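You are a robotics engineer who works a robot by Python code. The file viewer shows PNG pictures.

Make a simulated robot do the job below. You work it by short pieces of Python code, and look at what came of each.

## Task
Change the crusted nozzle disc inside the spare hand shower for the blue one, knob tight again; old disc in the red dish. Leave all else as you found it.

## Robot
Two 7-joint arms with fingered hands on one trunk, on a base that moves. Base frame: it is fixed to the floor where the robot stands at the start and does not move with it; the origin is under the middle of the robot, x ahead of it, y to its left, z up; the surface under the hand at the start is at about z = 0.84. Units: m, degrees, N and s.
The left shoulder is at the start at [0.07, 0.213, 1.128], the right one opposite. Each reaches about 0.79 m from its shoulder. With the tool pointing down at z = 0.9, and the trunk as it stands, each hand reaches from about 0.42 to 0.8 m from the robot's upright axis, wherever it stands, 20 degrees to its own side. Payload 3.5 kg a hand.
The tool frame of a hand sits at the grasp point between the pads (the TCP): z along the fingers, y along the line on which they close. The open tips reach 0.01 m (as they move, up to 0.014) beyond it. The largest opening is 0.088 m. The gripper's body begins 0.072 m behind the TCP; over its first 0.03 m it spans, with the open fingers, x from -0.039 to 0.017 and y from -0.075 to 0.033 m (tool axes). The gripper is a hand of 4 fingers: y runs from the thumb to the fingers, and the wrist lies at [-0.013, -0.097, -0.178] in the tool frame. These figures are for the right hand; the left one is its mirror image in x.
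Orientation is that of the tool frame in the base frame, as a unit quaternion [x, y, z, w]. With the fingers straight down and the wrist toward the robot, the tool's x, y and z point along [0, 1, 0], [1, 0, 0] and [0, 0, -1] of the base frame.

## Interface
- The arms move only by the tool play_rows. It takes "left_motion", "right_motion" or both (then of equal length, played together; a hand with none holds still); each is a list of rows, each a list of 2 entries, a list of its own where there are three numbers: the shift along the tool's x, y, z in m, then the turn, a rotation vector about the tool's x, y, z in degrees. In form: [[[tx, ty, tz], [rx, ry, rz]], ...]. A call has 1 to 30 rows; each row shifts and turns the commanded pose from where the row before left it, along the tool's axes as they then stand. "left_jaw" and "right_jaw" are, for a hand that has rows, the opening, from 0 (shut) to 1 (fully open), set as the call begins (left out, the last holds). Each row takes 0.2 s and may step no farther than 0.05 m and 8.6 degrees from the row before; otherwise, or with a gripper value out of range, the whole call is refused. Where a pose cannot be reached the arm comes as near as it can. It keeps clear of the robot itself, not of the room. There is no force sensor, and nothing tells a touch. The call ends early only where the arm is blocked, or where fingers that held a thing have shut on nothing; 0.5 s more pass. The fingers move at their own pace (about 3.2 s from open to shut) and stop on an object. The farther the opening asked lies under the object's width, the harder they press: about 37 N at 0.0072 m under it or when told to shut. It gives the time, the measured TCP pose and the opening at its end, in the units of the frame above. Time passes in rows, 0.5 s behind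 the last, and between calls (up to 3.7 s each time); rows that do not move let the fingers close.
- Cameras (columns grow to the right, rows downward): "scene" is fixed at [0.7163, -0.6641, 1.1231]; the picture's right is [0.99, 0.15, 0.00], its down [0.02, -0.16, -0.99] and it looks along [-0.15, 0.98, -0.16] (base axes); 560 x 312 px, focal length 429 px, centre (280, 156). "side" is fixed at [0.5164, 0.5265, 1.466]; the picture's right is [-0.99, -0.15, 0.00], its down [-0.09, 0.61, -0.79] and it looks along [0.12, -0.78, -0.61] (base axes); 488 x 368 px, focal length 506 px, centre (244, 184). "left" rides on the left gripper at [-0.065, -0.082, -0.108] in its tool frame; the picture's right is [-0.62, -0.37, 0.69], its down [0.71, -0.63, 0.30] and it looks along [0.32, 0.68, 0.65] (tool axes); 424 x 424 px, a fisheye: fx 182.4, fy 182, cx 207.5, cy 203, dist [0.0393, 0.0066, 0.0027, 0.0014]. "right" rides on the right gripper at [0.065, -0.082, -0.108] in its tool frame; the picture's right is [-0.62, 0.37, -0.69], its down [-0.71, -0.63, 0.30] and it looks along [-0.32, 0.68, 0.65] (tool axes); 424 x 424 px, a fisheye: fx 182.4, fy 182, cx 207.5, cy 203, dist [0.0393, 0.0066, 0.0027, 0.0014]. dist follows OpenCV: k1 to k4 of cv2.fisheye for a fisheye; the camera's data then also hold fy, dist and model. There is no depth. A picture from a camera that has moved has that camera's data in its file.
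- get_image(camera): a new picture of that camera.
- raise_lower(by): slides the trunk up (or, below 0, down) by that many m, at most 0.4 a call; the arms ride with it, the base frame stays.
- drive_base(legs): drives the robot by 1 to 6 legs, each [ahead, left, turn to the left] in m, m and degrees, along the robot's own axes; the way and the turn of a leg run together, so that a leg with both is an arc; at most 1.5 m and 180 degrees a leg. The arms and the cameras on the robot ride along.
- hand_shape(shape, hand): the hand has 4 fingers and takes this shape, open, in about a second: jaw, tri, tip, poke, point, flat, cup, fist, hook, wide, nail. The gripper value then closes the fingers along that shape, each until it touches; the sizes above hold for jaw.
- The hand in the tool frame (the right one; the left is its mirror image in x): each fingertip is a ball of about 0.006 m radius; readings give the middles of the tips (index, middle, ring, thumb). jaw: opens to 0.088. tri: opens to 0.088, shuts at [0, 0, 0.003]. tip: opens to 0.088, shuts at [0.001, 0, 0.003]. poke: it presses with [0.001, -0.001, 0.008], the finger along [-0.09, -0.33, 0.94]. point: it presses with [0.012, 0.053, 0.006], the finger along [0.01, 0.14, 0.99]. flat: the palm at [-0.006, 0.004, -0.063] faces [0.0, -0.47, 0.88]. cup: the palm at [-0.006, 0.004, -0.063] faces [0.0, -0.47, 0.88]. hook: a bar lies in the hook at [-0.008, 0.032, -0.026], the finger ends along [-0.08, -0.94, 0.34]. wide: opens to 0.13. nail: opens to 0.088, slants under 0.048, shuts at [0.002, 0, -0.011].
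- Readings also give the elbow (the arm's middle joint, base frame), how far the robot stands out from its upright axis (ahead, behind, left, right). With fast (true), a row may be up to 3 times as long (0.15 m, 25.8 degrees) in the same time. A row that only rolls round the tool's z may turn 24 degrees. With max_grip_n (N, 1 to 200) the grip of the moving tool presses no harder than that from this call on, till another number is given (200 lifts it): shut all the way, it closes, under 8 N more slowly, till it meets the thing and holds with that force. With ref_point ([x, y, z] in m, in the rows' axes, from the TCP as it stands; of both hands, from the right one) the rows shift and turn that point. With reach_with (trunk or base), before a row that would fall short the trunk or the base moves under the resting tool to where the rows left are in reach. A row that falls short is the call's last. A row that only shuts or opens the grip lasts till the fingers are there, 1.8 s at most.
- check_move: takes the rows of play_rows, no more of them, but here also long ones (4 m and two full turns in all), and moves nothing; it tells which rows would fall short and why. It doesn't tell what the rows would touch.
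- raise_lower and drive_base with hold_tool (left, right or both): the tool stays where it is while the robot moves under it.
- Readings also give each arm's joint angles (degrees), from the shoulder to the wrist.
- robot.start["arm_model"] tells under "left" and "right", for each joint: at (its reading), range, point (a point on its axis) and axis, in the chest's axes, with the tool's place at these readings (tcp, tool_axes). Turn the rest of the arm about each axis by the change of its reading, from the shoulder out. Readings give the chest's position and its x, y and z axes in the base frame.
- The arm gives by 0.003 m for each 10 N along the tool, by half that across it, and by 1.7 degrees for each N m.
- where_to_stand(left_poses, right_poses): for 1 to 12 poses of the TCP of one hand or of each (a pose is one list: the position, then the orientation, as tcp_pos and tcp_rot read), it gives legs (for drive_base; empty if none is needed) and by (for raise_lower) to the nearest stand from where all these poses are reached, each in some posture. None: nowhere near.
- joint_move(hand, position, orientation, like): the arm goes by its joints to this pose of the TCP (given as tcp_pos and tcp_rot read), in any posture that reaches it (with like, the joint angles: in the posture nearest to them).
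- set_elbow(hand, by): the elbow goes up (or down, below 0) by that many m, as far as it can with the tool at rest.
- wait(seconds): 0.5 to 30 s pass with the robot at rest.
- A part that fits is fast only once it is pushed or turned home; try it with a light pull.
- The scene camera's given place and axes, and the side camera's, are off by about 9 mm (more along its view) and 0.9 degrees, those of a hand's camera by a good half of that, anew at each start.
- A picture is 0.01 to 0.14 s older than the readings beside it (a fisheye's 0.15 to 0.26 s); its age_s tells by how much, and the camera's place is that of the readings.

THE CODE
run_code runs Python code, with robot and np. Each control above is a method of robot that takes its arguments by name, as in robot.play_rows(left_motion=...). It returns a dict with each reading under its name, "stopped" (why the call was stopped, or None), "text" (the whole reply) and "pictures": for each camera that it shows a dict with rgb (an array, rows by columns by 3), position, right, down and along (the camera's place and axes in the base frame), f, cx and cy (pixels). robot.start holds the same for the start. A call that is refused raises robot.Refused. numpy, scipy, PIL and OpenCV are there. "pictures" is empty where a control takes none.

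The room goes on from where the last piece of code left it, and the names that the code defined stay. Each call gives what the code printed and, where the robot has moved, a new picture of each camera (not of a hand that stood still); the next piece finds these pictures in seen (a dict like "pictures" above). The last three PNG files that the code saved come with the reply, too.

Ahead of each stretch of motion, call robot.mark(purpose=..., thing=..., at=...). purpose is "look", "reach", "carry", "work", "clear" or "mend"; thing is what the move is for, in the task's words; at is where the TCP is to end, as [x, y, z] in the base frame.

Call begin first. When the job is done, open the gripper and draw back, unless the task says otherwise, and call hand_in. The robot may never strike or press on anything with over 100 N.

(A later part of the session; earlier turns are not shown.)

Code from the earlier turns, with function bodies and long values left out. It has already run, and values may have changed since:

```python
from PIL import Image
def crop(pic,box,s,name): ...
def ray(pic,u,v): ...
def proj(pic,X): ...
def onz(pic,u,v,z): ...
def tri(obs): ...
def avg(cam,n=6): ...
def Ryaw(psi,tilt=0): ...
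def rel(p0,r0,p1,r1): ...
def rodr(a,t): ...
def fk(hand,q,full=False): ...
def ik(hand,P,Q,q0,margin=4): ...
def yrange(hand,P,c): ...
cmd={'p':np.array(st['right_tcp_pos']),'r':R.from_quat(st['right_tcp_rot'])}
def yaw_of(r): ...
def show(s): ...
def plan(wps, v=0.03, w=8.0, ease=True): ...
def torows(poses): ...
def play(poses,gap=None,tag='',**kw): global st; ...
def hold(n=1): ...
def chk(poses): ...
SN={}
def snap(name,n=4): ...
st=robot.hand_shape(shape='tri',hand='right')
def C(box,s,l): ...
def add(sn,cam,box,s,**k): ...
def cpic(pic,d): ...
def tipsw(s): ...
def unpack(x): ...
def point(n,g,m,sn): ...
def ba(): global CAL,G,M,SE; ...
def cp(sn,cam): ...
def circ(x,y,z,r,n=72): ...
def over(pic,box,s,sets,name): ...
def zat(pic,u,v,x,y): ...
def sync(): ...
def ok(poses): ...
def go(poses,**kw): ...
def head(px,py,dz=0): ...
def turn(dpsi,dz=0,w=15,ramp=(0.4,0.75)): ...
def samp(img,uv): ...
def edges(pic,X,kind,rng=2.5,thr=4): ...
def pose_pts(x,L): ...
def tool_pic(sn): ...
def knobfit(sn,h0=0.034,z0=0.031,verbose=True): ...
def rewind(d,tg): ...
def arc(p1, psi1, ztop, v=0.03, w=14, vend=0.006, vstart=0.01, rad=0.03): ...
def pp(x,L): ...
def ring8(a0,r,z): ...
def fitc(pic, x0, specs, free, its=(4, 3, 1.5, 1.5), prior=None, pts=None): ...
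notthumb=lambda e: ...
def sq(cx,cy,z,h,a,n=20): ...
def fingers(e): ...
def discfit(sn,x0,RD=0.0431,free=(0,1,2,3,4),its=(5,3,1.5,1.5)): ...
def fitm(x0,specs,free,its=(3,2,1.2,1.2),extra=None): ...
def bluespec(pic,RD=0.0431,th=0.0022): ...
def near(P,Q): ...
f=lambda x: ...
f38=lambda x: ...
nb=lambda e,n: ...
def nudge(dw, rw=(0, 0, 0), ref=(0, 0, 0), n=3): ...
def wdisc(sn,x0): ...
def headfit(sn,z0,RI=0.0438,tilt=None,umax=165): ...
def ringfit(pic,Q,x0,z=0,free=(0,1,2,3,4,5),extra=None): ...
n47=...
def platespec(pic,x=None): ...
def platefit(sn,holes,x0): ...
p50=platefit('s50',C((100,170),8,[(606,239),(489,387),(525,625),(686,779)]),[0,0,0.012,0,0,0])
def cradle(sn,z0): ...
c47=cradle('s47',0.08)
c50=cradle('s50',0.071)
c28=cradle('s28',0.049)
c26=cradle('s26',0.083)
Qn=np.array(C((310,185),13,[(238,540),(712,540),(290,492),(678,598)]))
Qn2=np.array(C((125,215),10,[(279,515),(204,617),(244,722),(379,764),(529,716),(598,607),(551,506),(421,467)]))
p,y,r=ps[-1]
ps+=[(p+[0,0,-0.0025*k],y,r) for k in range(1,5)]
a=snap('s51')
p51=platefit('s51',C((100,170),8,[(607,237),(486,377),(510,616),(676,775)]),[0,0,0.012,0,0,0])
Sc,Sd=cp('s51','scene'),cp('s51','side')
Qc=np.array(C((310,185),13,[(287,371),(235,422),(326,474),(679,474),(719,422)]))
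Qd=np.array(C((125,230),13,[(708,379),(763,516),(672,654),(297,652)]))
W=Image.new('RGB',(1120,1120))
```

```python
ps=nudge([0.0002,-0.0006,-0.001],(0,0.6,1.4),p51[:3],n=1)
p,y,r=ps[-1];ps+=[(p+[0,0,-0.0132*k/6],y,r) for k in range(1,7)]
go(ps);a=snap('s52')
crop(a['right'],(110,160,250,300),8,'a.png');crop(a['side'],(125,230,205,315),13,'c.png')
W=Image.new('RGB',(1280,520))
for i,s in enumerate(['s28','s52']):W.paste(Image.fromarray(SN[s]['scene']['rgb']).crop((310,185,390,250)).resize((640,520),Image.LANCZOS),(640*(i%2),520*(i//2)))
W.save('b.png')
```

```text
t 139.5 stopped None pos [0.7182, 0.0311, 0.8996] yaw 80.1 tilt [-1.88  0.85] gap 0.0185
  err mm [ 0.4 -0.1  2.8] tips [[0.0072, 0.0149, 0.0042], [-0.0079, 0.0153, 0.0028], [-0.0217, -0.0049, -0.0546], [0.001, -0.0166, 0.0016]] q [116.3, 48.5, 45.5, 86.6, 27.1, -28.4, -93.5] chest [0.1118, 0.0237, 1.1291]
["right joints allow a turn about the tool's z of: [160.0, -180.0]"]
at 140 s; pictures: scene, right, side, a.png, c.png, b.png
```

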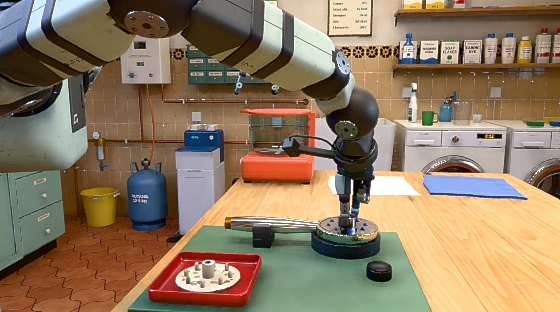

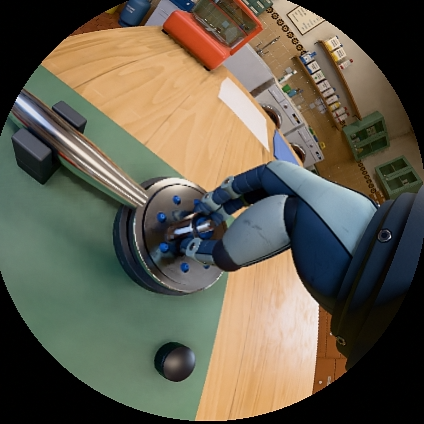

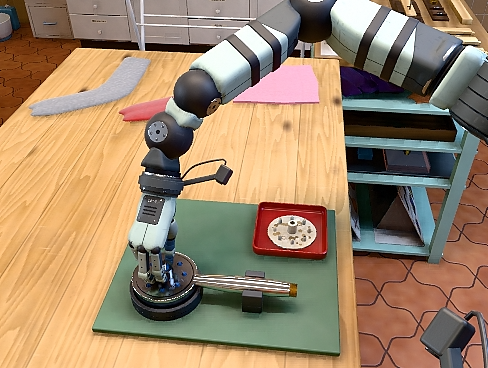

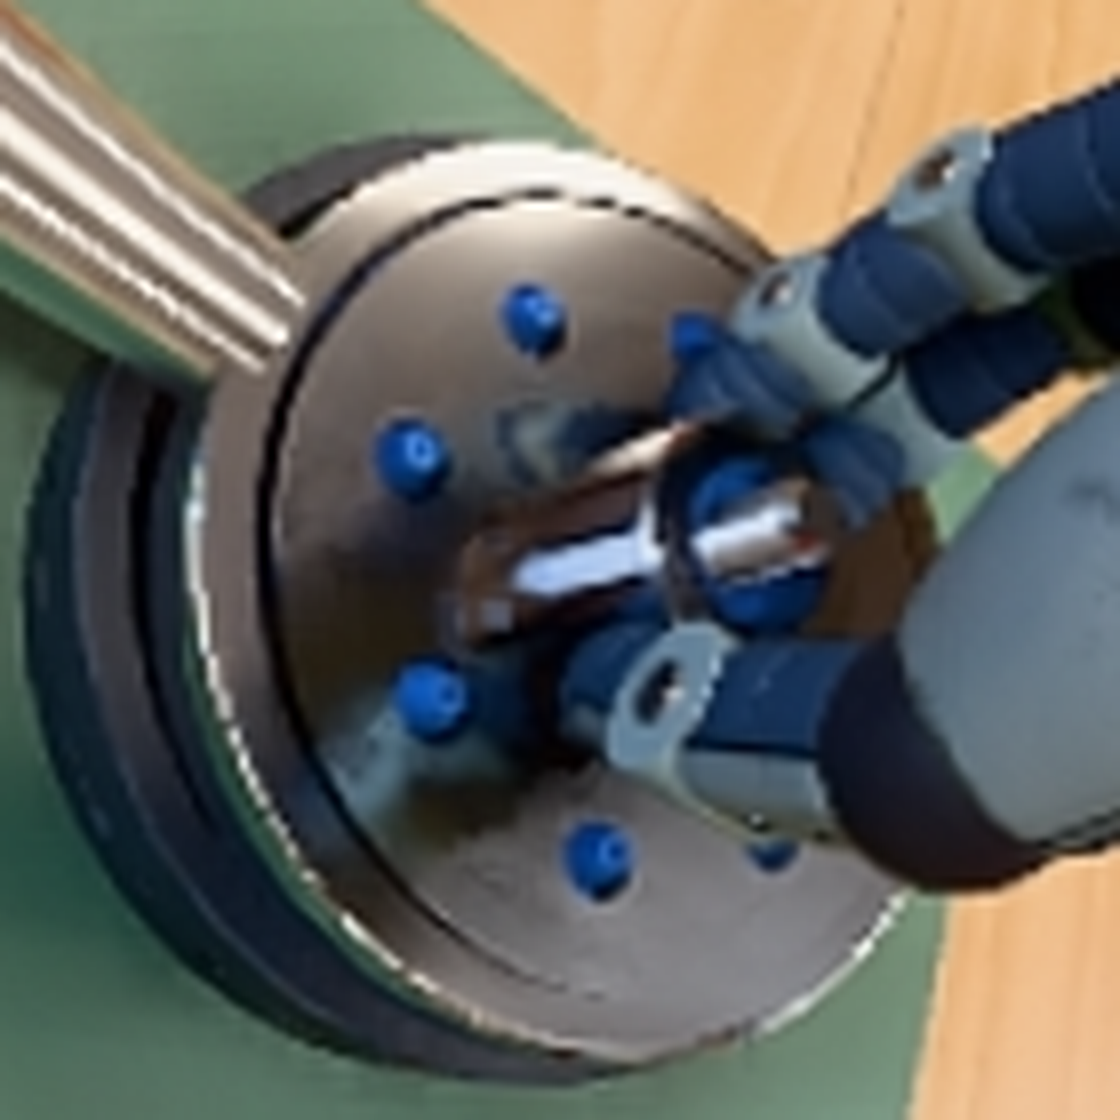

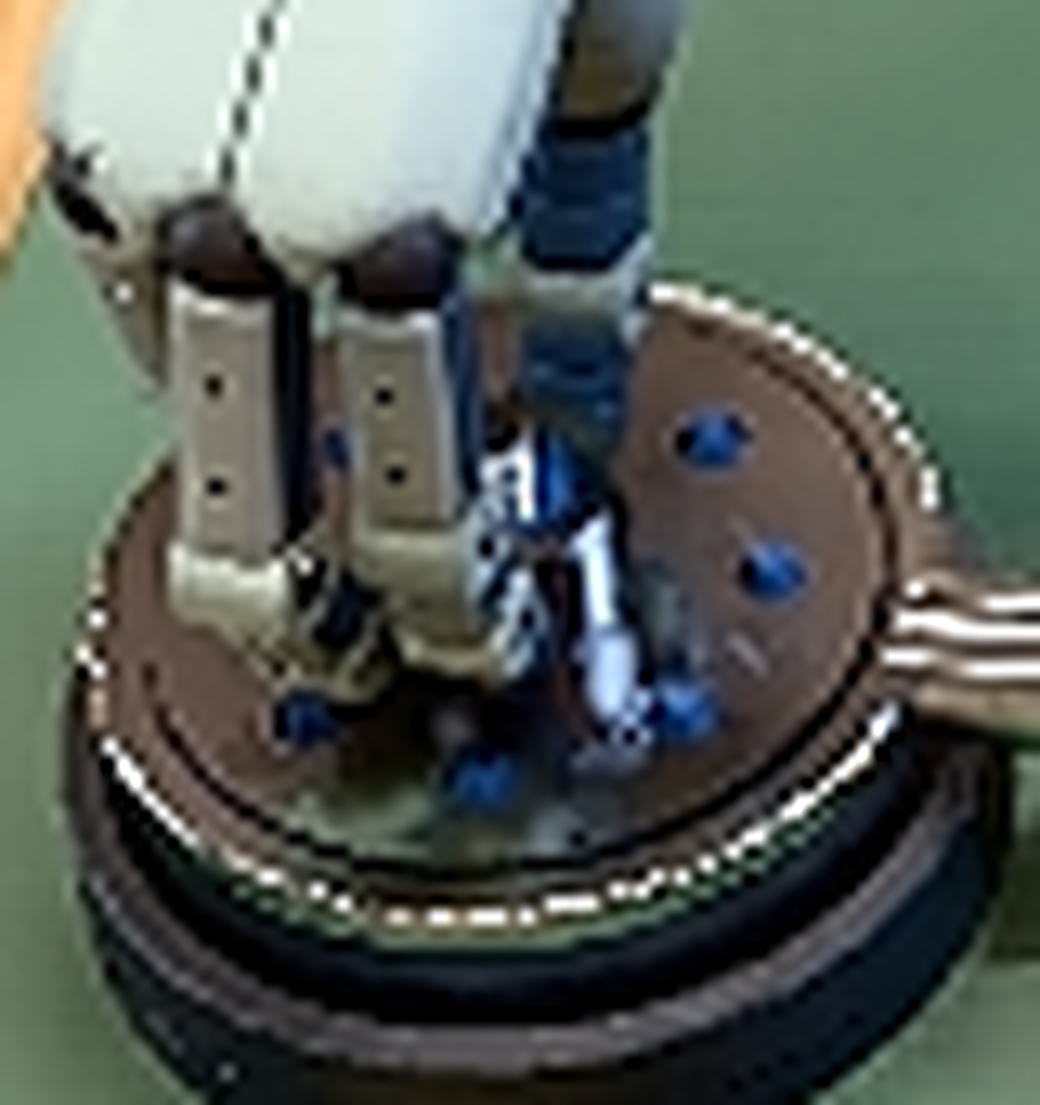

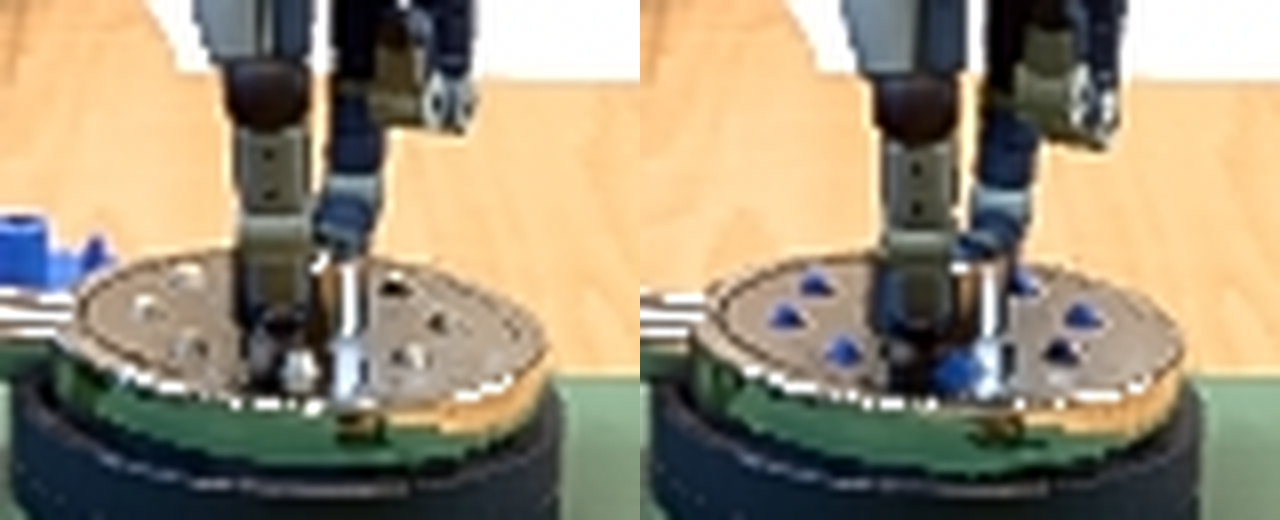

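```python
def knobspec(pic,mk,sg=1,kind='out+'):
    # silhouette of the knob: x[:3] is the middle of its underside; sg=+1 if up is +z
    def fun(x):
        L=circ(0,0,0,0.0165,90);X=pp(x,L);nr=X-x[:3];nearr=((pic['position']-X)*nr).sum(1)>0
        L[~nearr,2]=sg*0.0158;return pp(x,L)
    return (pic,fun,kind,mk)
allm=lambda e,n:np.ones(len(e),bool)
kw=fitm([0.762,-0.076,0.851,0,0],[knobspec(cp('s52','scene'),allm),knobspec(cp('s36','side'),allm)],[0,1,2]);print('knob world',kw[:3].round(4))
def knobtool(sn,x0,free=(0,1,2)):
    pic=tool_pic(sn);im=pic['rgb'].astype(float);g=im.mean(2)
    mk=lambda e,n:(samp(g,e+2*n)-samp(g,e-1.5*n)>25)&~((e[:,1]>240)&(e[:,0]>178))&(samp(im[...,2]-im[...,0],e+2*n)<25)
    x=fitm(x0,[knobspec(pic,mk,-1)],free);print(sn,'knob underside in tool',(x[:3]*1000).round(1),np.degrees(x[3:5]).round(1));return x
k25=knobtool('s25',[0.0005,-0.0016,0.0135,0,0]);print(SN['s25']['cmd']['p']+SN['s25']['cmd']['r'].apply(k25[:3]))
robot.mark(purpose='clear',thing='face plate',at=[0.7178,0.0312,0.932])
go(nudge([0,0,0.001],n=4),gap=0.034);snap('s53')
c=cmd['p'].copy()
go(plan([([c[0],c[1],0.932],80)],v=0.014));a=snap('s54');x54=knobfit('s54',0.017,0.046)
robot.mark(purpose='reach',thing='knob',at=[0.7625,-0.0765,0.8625])
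rv=[0.01,0.022]
go(arc([0.7625,-0.0762,0.8625],125,0.932,vend=0.004),gap=0.048);b=snap('s55');k55=knobtool('s55',[0.0,-0.000,0.0135,0,0])
crop(a['right'],(100,180,220,300),9,'a.png');over(tool_pic('s55'),(150,190,240,280),12,[pp(k55,circ(0,0,0,0.0165)),pp(k55,circ(0,0,-0.0158,0.0165))],'b.png');crop(b['side'],(125,230,205,315),13,'c.png')
```

```text
n [90, 90] med 0.1
knob world [ 0.7615 -0.0756  0.8508]
   n [46] med 0.09
s25 knob underside in tool [ 1.9 -3.   8.8] [0. 0.]
[ 0.76213929 -0.07859792  0.85386429]
t 141.5 stopped None pos [0.7183, 0.031, 0.8991] yaw 80.1 tilt [-1.88  0.85] gap 0.0342
  err mm [ 0.5 -0.2  1.3] tips [[0.0066, 0.0225, 0.004], [-0.0065, 0.0228, 0.0036], [-0.0209, -0.0054, -0.0454], [0.0001, -0.0242, 0.0022]] q [116.3, 48.5, 45.5, 86.6, 27.1, -28.4, -93.5] chest [0.1118, 0.0237, 1.1291]
["right joints allow a turn about the tool's z of: [160.0, -180.0]"]
t 143.1 stopped None pos [0.7179, 0.0325, 0.9349] yaw 80.1 tilt [-0.1   0.12] gap 0.0339
  err mm [0.1 1.3 2.9] tips [[0.0066, 0.0225, 0.004], [-0.0065, 0.0228, 0.0036], [-0.0209, -0.0054, -0.0454], [0.0001, -0.0242, 0.0022]] q [120.7, 49.1, 47.7, 88.2, 32.4, -28.4, -93.8] chest [0.1118, 0.0237, 1.1291]
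["right joints allow a turn about the tool's z of: [160.0, -180.0]"]
s54 plate in tool [ 0.2 -1.1 47.7] [0.8 0.9] knob h 18.8 77 37 0.14
t 146.0 stopped None pos [0.764, -0.0759, 0.8637] yaw 124.9 tilt [-0.32  0.26] gap 0.0465
  err mm [1.5 0.3 1.2] tips [[0.0065, 0.0295, 0.0035], [-0.0064, 0.0297, 0.0033], [-0.0209, -0.0054, -0.0454], [0.0004, -0.0311, 0.0026]] q [100.9, 34.2, 26.3, 40.0, 11.7, -83.2, -134.4] chest [0.1121, 0.0237, 1.1291]
["right joints allow a turn about the tool's z of: [210.0, -20.0]"]
   n [46] med 0.1
s55 knob underside in tool [ 1.7 -0.2 10. ] [0. 0.]
at 146 s; pictures: scene, right, side, a.png, b.png, c.png
```

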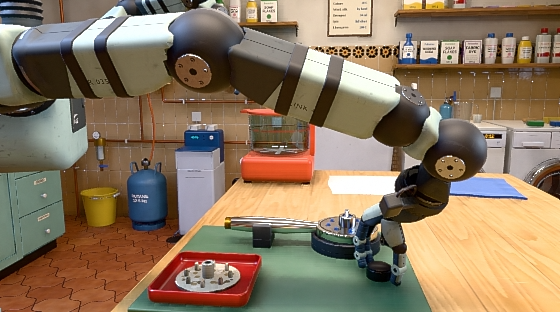

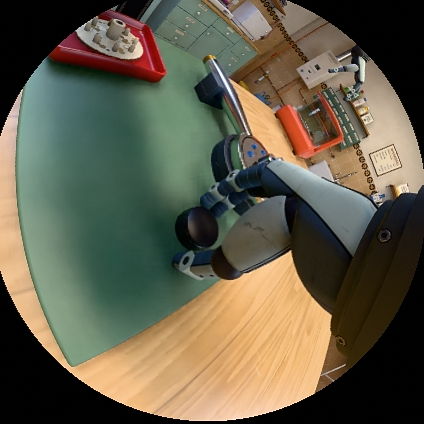

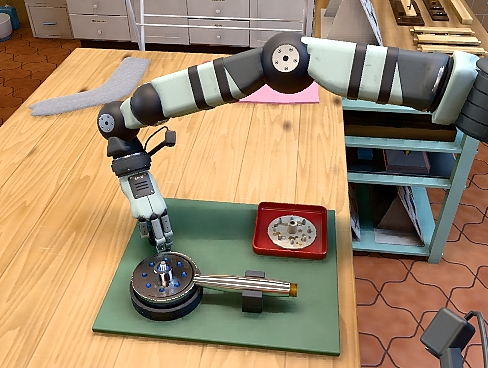

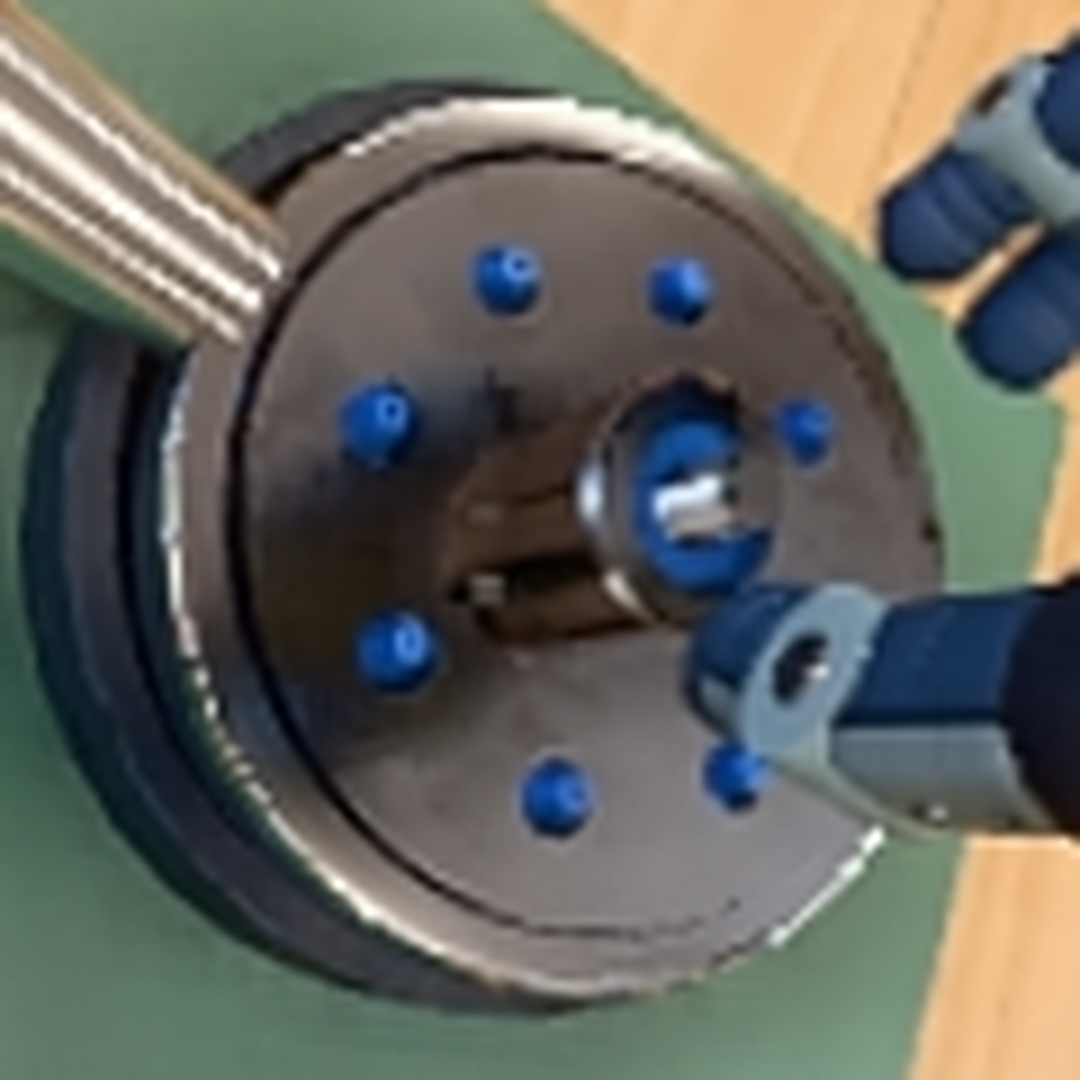

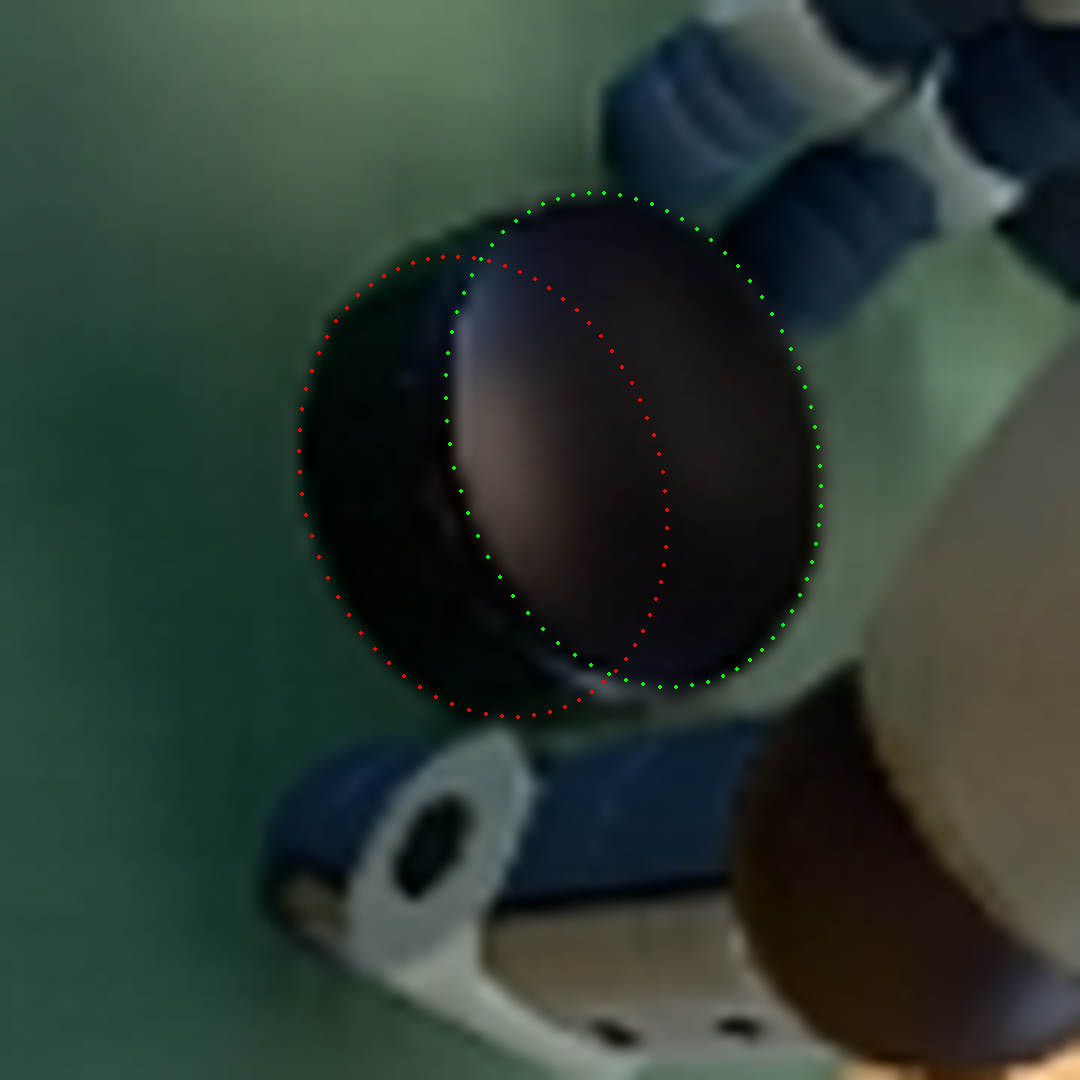

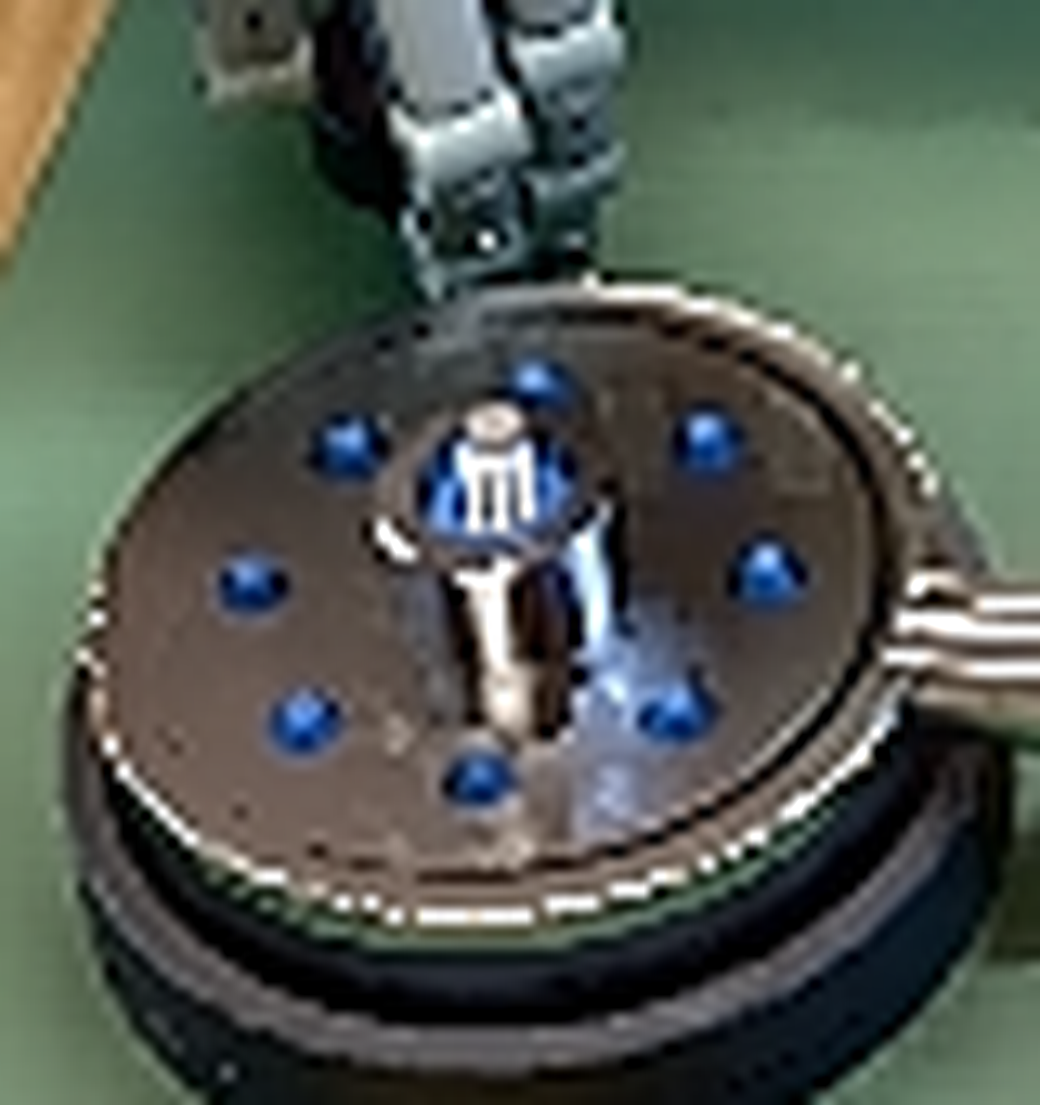

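```python
def knobspec(pic,mk,sg=1,kind='out+'):
    def fun(x):
        L=circ(0,0,0,0.0169,90);X=pp(x,L);nr=X-x[:3];nearr=((pic['position']-X)*nr).sum(1)>0
        L[~nearr,2]=sg*0.0158;return pp(x,L)
    return (pic,fun,kind,mk)
k55=knobtool('s55',k55)
go(hold(1),gap=0,max_grip_n=18);snap('s56');k56=knobtool('s56',k55,free=(0,1))
assert st['right_finger_gap']>0.018
robot.mark(purpose='carry',thing='knob back onto the stud',at=[0.7168,0.0315,0.921])
off=Ryaw(185).apply(k56[:3]);tg=np.array([0.7170-off[0],0.0314-off[1],0.929]);print(tg)
rv=[0.03,0.004]
go(arc(tg,185,0.938,vstart=0.005,vend=0.002));a=snap('s57')
crop(a['right'],(100,170,240,310),8,'a.png');crop(a['scene'],(310,180,390,250),13,'b.png');crop(a['side'],(125,230,205,315),13,'c.png')
```

```text
n [46] med 0.1
s55 knob underside in tool [ 0.6  1.2 11.9] [0. 0.]
t 147.7 stopped None pos [0.764, -0.076, 0.8635] yaw 124.9 tilt [-0.32  0.26] gap 0.0231
  err mm [1.5 0.2 1. ] tips [[0.0079, 0.0185, 0.0029], [-0.0081, 0.0172, 0.0029], [-0.0204, -0.0061, -0.0503], [0.0002, -0.0191, 0.0017]] q [100.9, 34.2, 26.3, 40.0, 11.7, -83.2, -134.4] chest [0.1122, 0.0237, 1.1291]
["right joints allow a turn about the tool's z of: [210.0, -20.0]"]
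   n [41] med 0.2
s56 knob underside in tool [ 1.6  0.9 11.9] [0. 0.]
[0.71779553 0.03303178 0.929     ]
t 151.0 stopped None pos [0.7189, 0.0341, 0.9302] yaw -175.2 tilt [0. 0.] gap 0.0231
  err mm [1.1 1.1 1.2] tips [[0.0079, 0.0185, 0.0029], [-0.0081, 0.0172, 0.0029], [-0.0218, -0.0043, -0.055], [0.0002, -0.0191, 0.0017]] q [102.4, 9.3, 11.7, 29.3, -8.9, -109.2, -153.4] chest [0.1127, 0.0259, 1.1272]
["right joints allow a turn about the tool's z of: [270.0, -80.0]"]
at 151 s; pictures: scene, right, side, a.png, b.png, c.png
```

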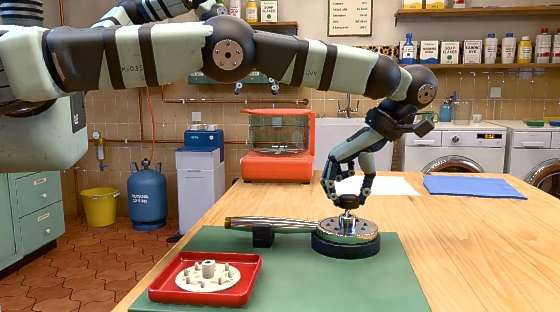

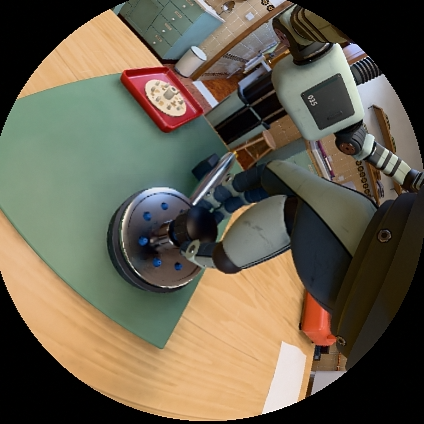

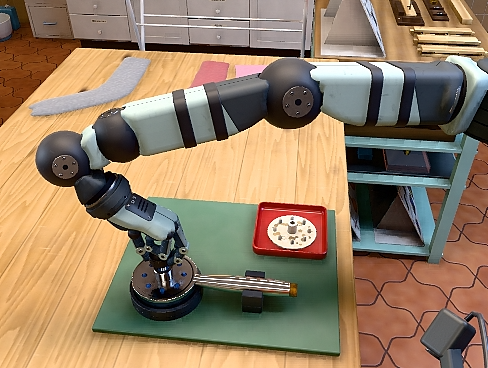

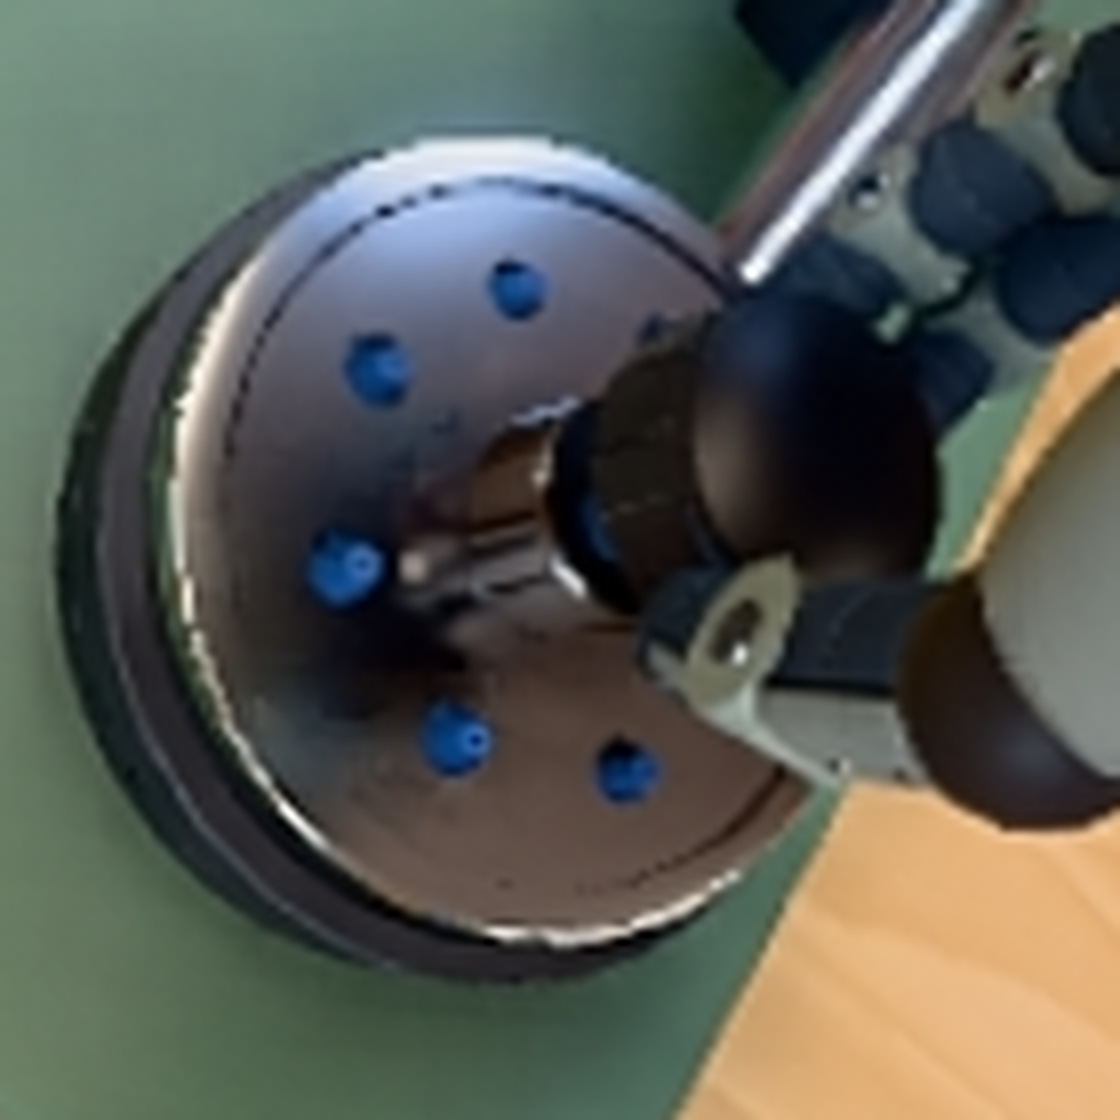

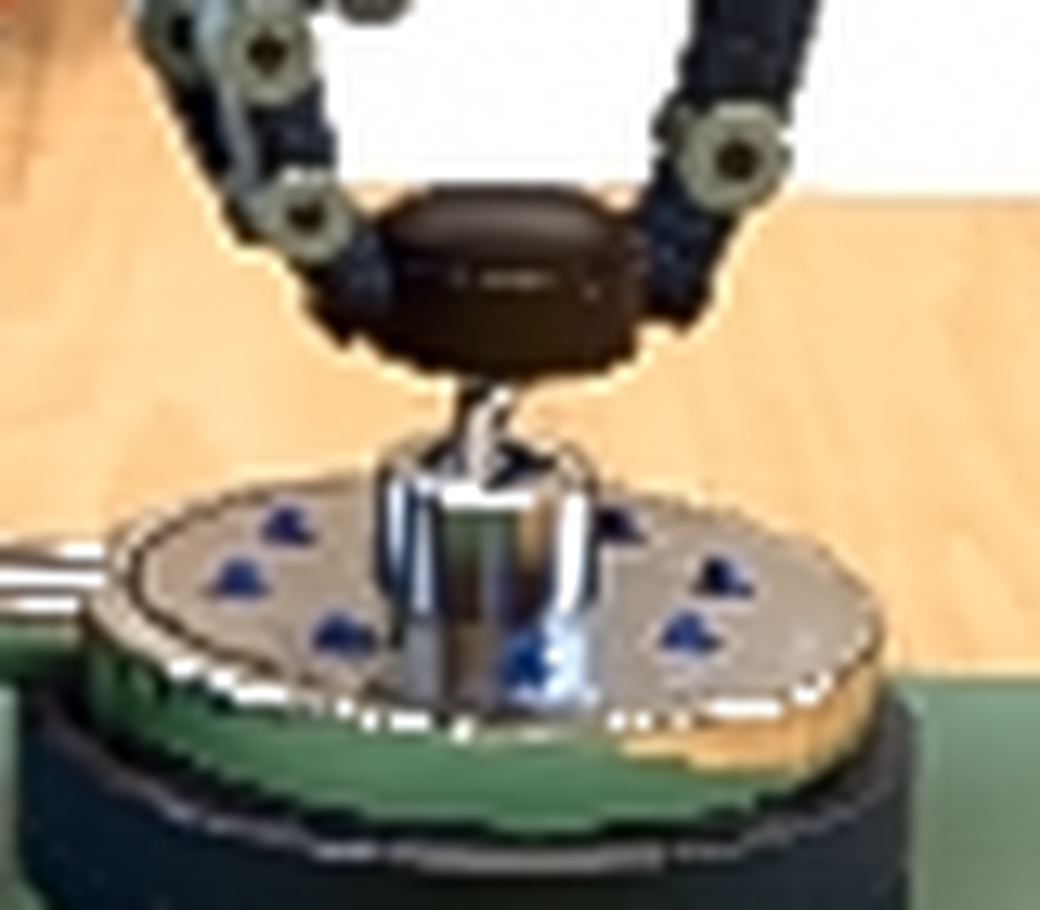

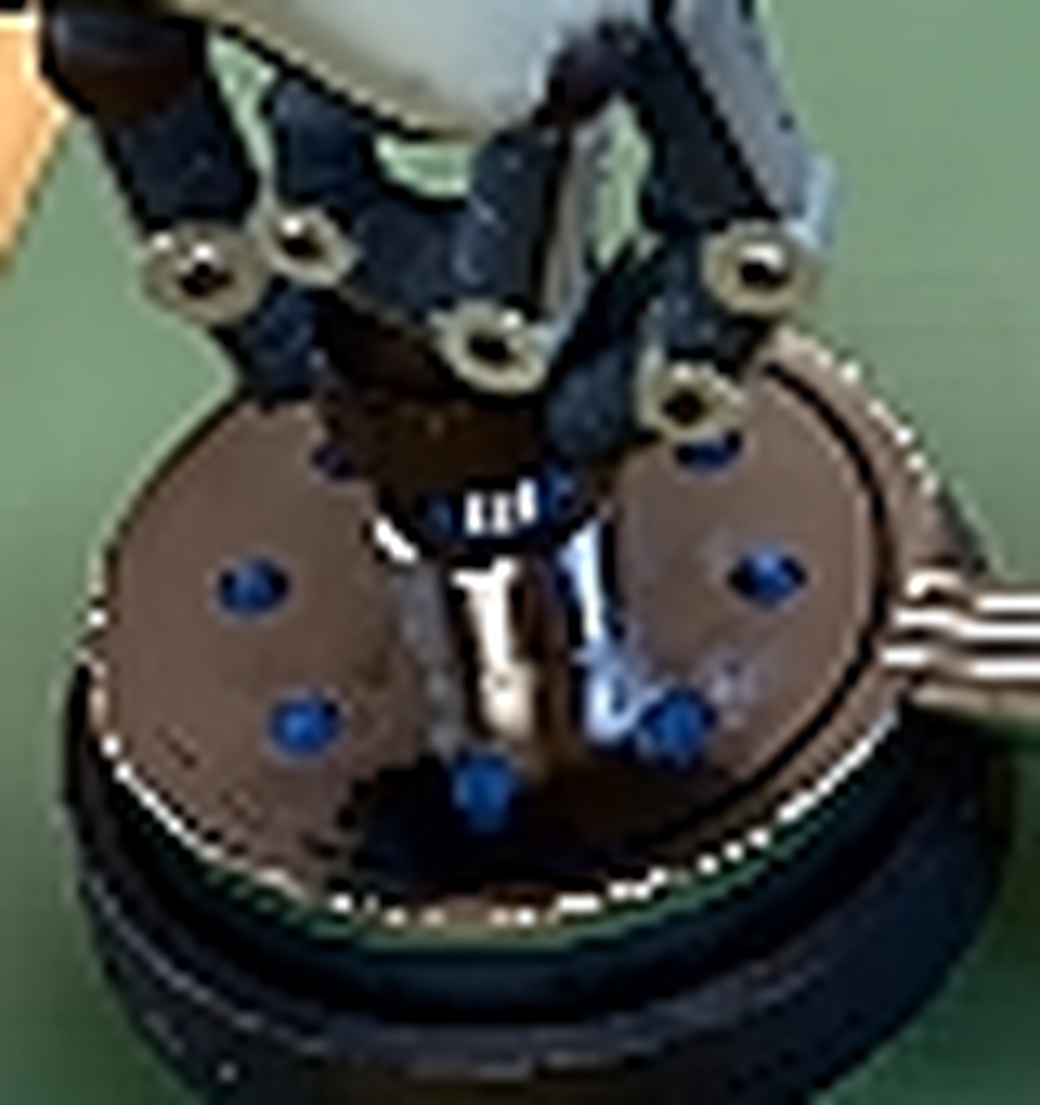

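```python
x57=knobfit('s57',0.046,0.043)
pic=tool_pic('s57')
h57=ringfit(pic,C((100,170),8,[(517,288),(379,369),(346,571),(456,739),(628,769)]),[0,0,0.043,0.016,0,0],z=-0.0008)
print('stud top',(pp(x57,np.array([[0,0,-0.026]]))*1000).round(1),(pp(h57,np.array([[0,0,-0.026]]))*1000).round(1))
k57=knobtool('s57',k56,free=(0,1));k57b=knobtool('s57',k56)
Sc,Sd=cp('s57','scene'),cp('s57','side')
g=Sc['rgb'].mean(2)
kw=fitm([0.718,0.032,0.917,0,0],[knobspec(Sc,lambda e,n:(samp(g,e+2*n)>150)&(np.abs(n[:,1])>0.5))],[0,2]);print(kw.round(4))
studw=np.array([0.7168,0.0313,0.9133])
over(pic,(150,190,240,280),12,[pp(k57,circ(0,0,0,0.0169)),pp(k57,circ(0,0,-0.0158,0.0169)),pp(x57,circ(0,0,-0.0165,0.0145)),pp(x57,circ(0,0,-0.026,0.0035,20)),pp(k57,circ(0,0,0,0.004,20))],'a.png')
s_=[pp(kw,circ(0,0,0,0.0169)),pp(kw,circ(0,0,0.0158,0.0169)),circ(*studw,0.0035,16)]
over(Sc,(325,185,370,225),24,s_,'b.png');over(Sd,(140,240,190,285),22,s_,'c.png')
```

```text
s57 plate in tool [ 2.4 -3.9 39.6] [-2.3  5.9] knob h 42.9 54 14 0.18
ring [ 2.5 -0.4 40.8] [-0.9  0.3] ang 39.2 rms 0.2
stud top [[-0.3 -4.9 13.7]] [[ 2.4 -0.8 14.8]]
   n [23] med 0.19
s57 knob underside in tool [ 1.2  0.4 11.9] [0. 0.]
   n [23] med 0.16
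s57 knob underside in tool [ 1.7 -0.7 10.9] [0. 0.]
   n [72] med 0.19
[0.7189 0.032  0.9193 0.     0.    ]
at 151 s; pictures: a.png, b.png, c.png
```

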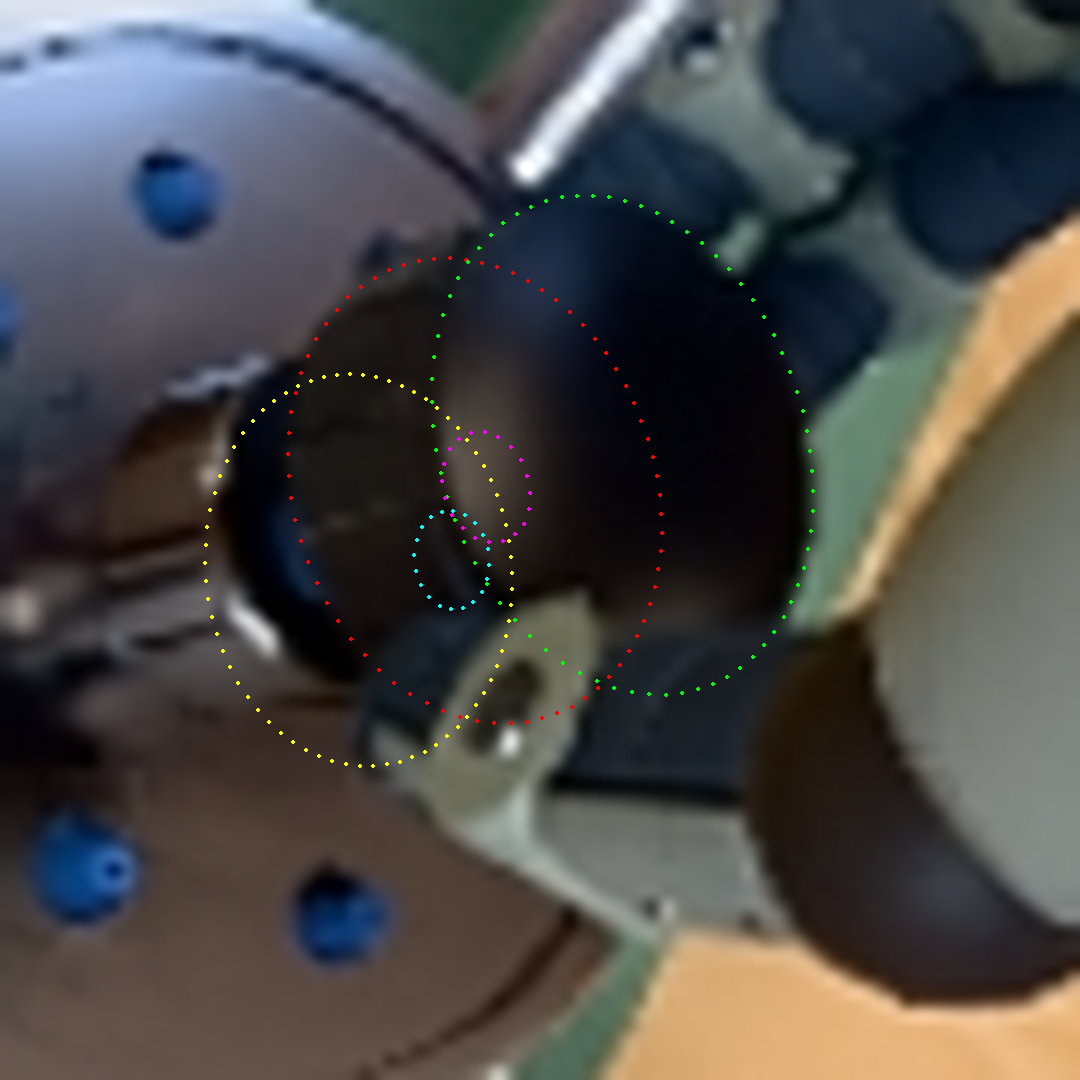

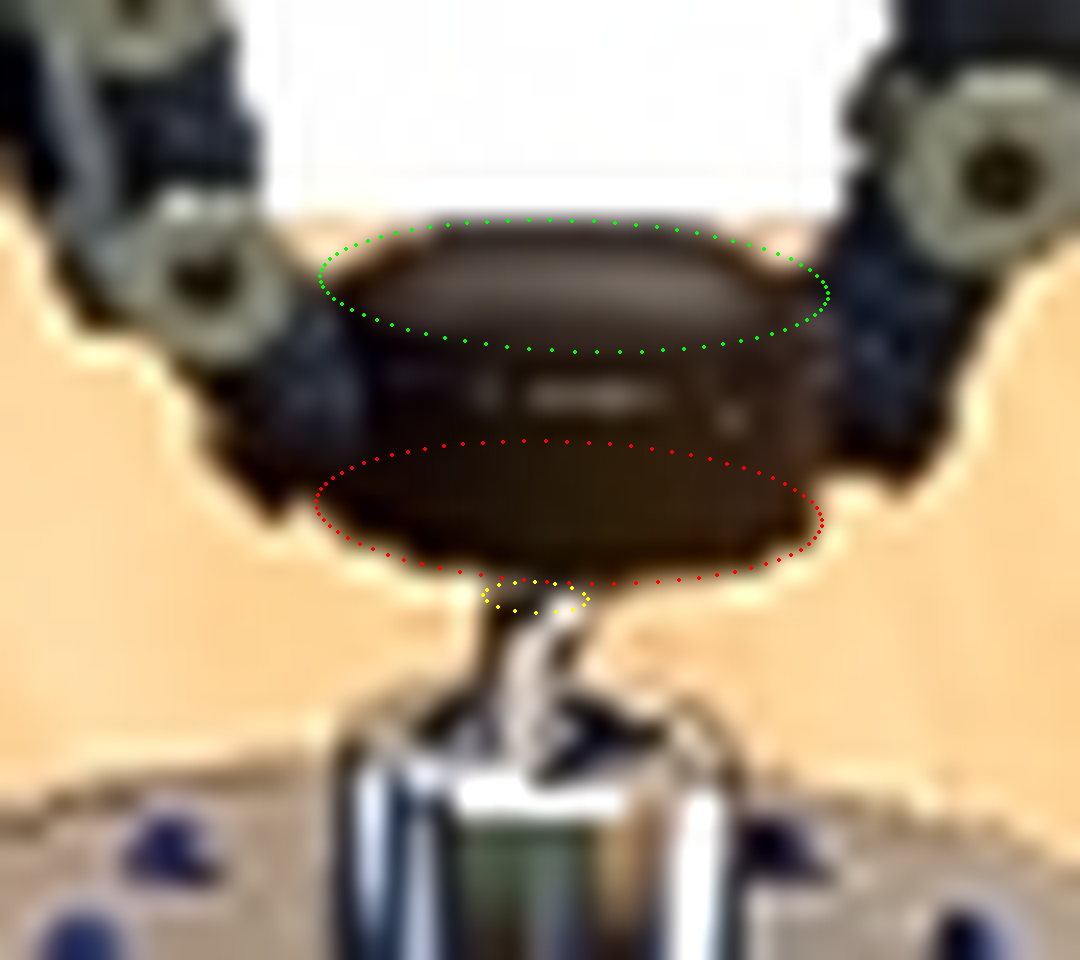

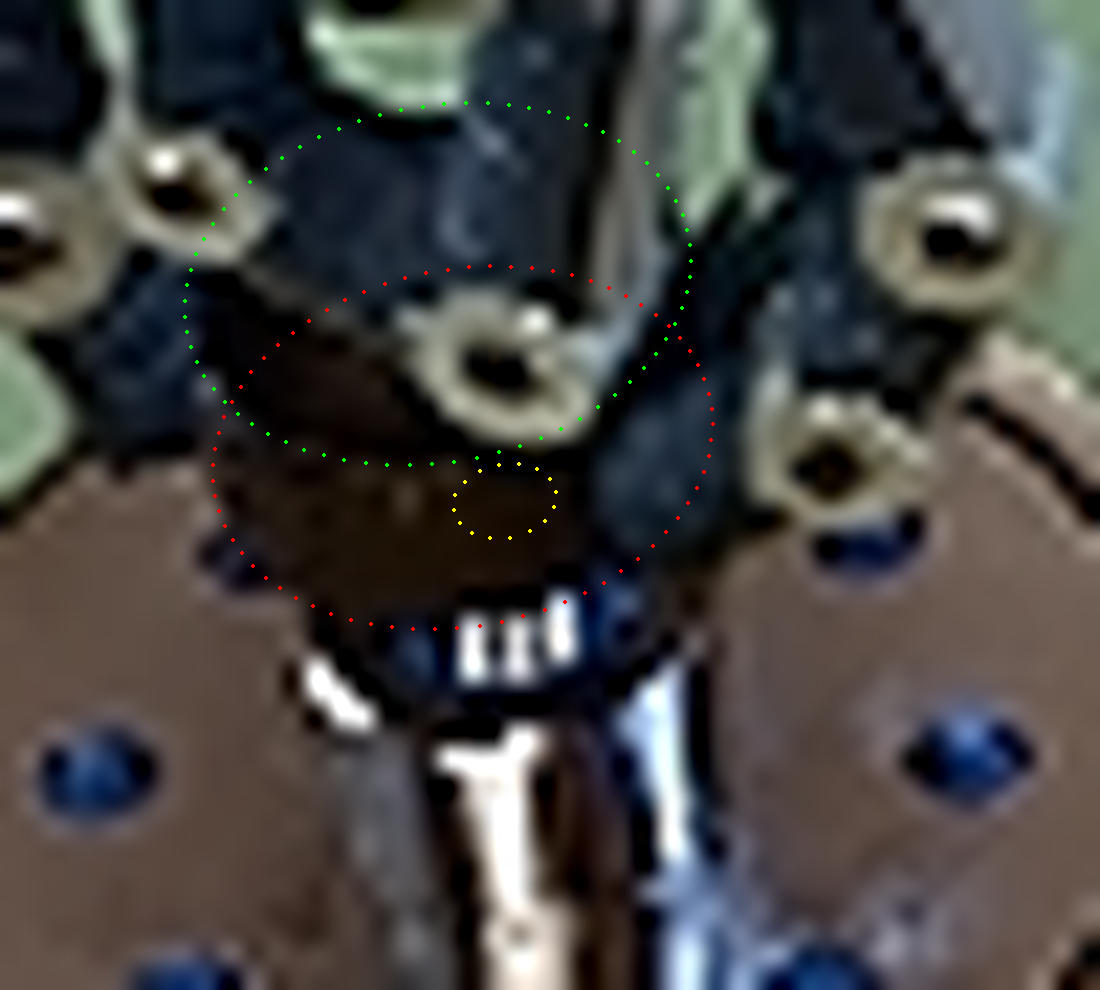

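```python
c=cmd['p']+[-0.0017,0,0]
go([(c+[0,0,-d],185) for d in (0.002,0.004,0.006,0.008,0.010)]);a=snap('s58')
def kscene(sn,z0,y=0.0315):
    Sc=cp(sn,'scene');g=Sc['rgb'].mean(2)
    kw=fitm([0.717,y,z0,0,0],[knobspec(Sc,lambda e,n:(samp(g,e+2*n)>150)&(n[:,1]<-0.5))],[0,2]);print(sn,'knob underside',kw[:3].round(4));return kw
kw=kscene('s58',0.9095)
s_=[pp(kw,circ(0,0,0,0.0169)),pp(kw,circ(0,0,0.0158,0.0169)),circ(*studw,0.0035,16)]
over(cp('s58','scene'),(325,190,370,230),24,s_,'b.png');over(tool_pic('s58'),(150,190,240,280),12,[pp(k57,circ(0,0,0,0.0169)),pp(k57,circ(0,0,-0.0158,0.0169))],'a.png')
for s,z in (('s1',0.905),('s14',0.907),('s17',0.909),('s19',0.91)):kscene(s,z,0.034)
```

```text
t 152.5 stopped None pos [0.7175, 0.033, 0.9216] yaw -175.2 tilt [0. 0.] gap 0.0223
  err mm [ 1.4 -0.   2.6] tips [[0.0079, 0.0185, 0.0029], [-0.0081, 0.0172, 0.0029], [-0.0218, -0.0043, -0.055], [0.0013, -0.0193, 0.003]] q [102.4, 9.4, 11.4, 31.2, -9.6, -107.3, -152.9] chest [0.1123, 0.0259, 1.1273]
["right joints allow a turn about the tool's z of: [270.0, -80.0]"]
   n [36] med 0.2
s58 knob underside [0.7178 0.0315 0.9095]
   n [37] med 0.34
s1 knob underside [0.7166 0.034  0.9045]
   n [23] med 0.11
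s14 knob underside [0.7113 0.034  0.9069]
   n [22] med 0.11
s17 knob underside [0.7122 0.034  0.9085]
   n [22] med 0.19
s19 knob underside [0.7167 0.034  0.91  ]
at 152 s; pictures: scene, right, side, b.png, a.png
```

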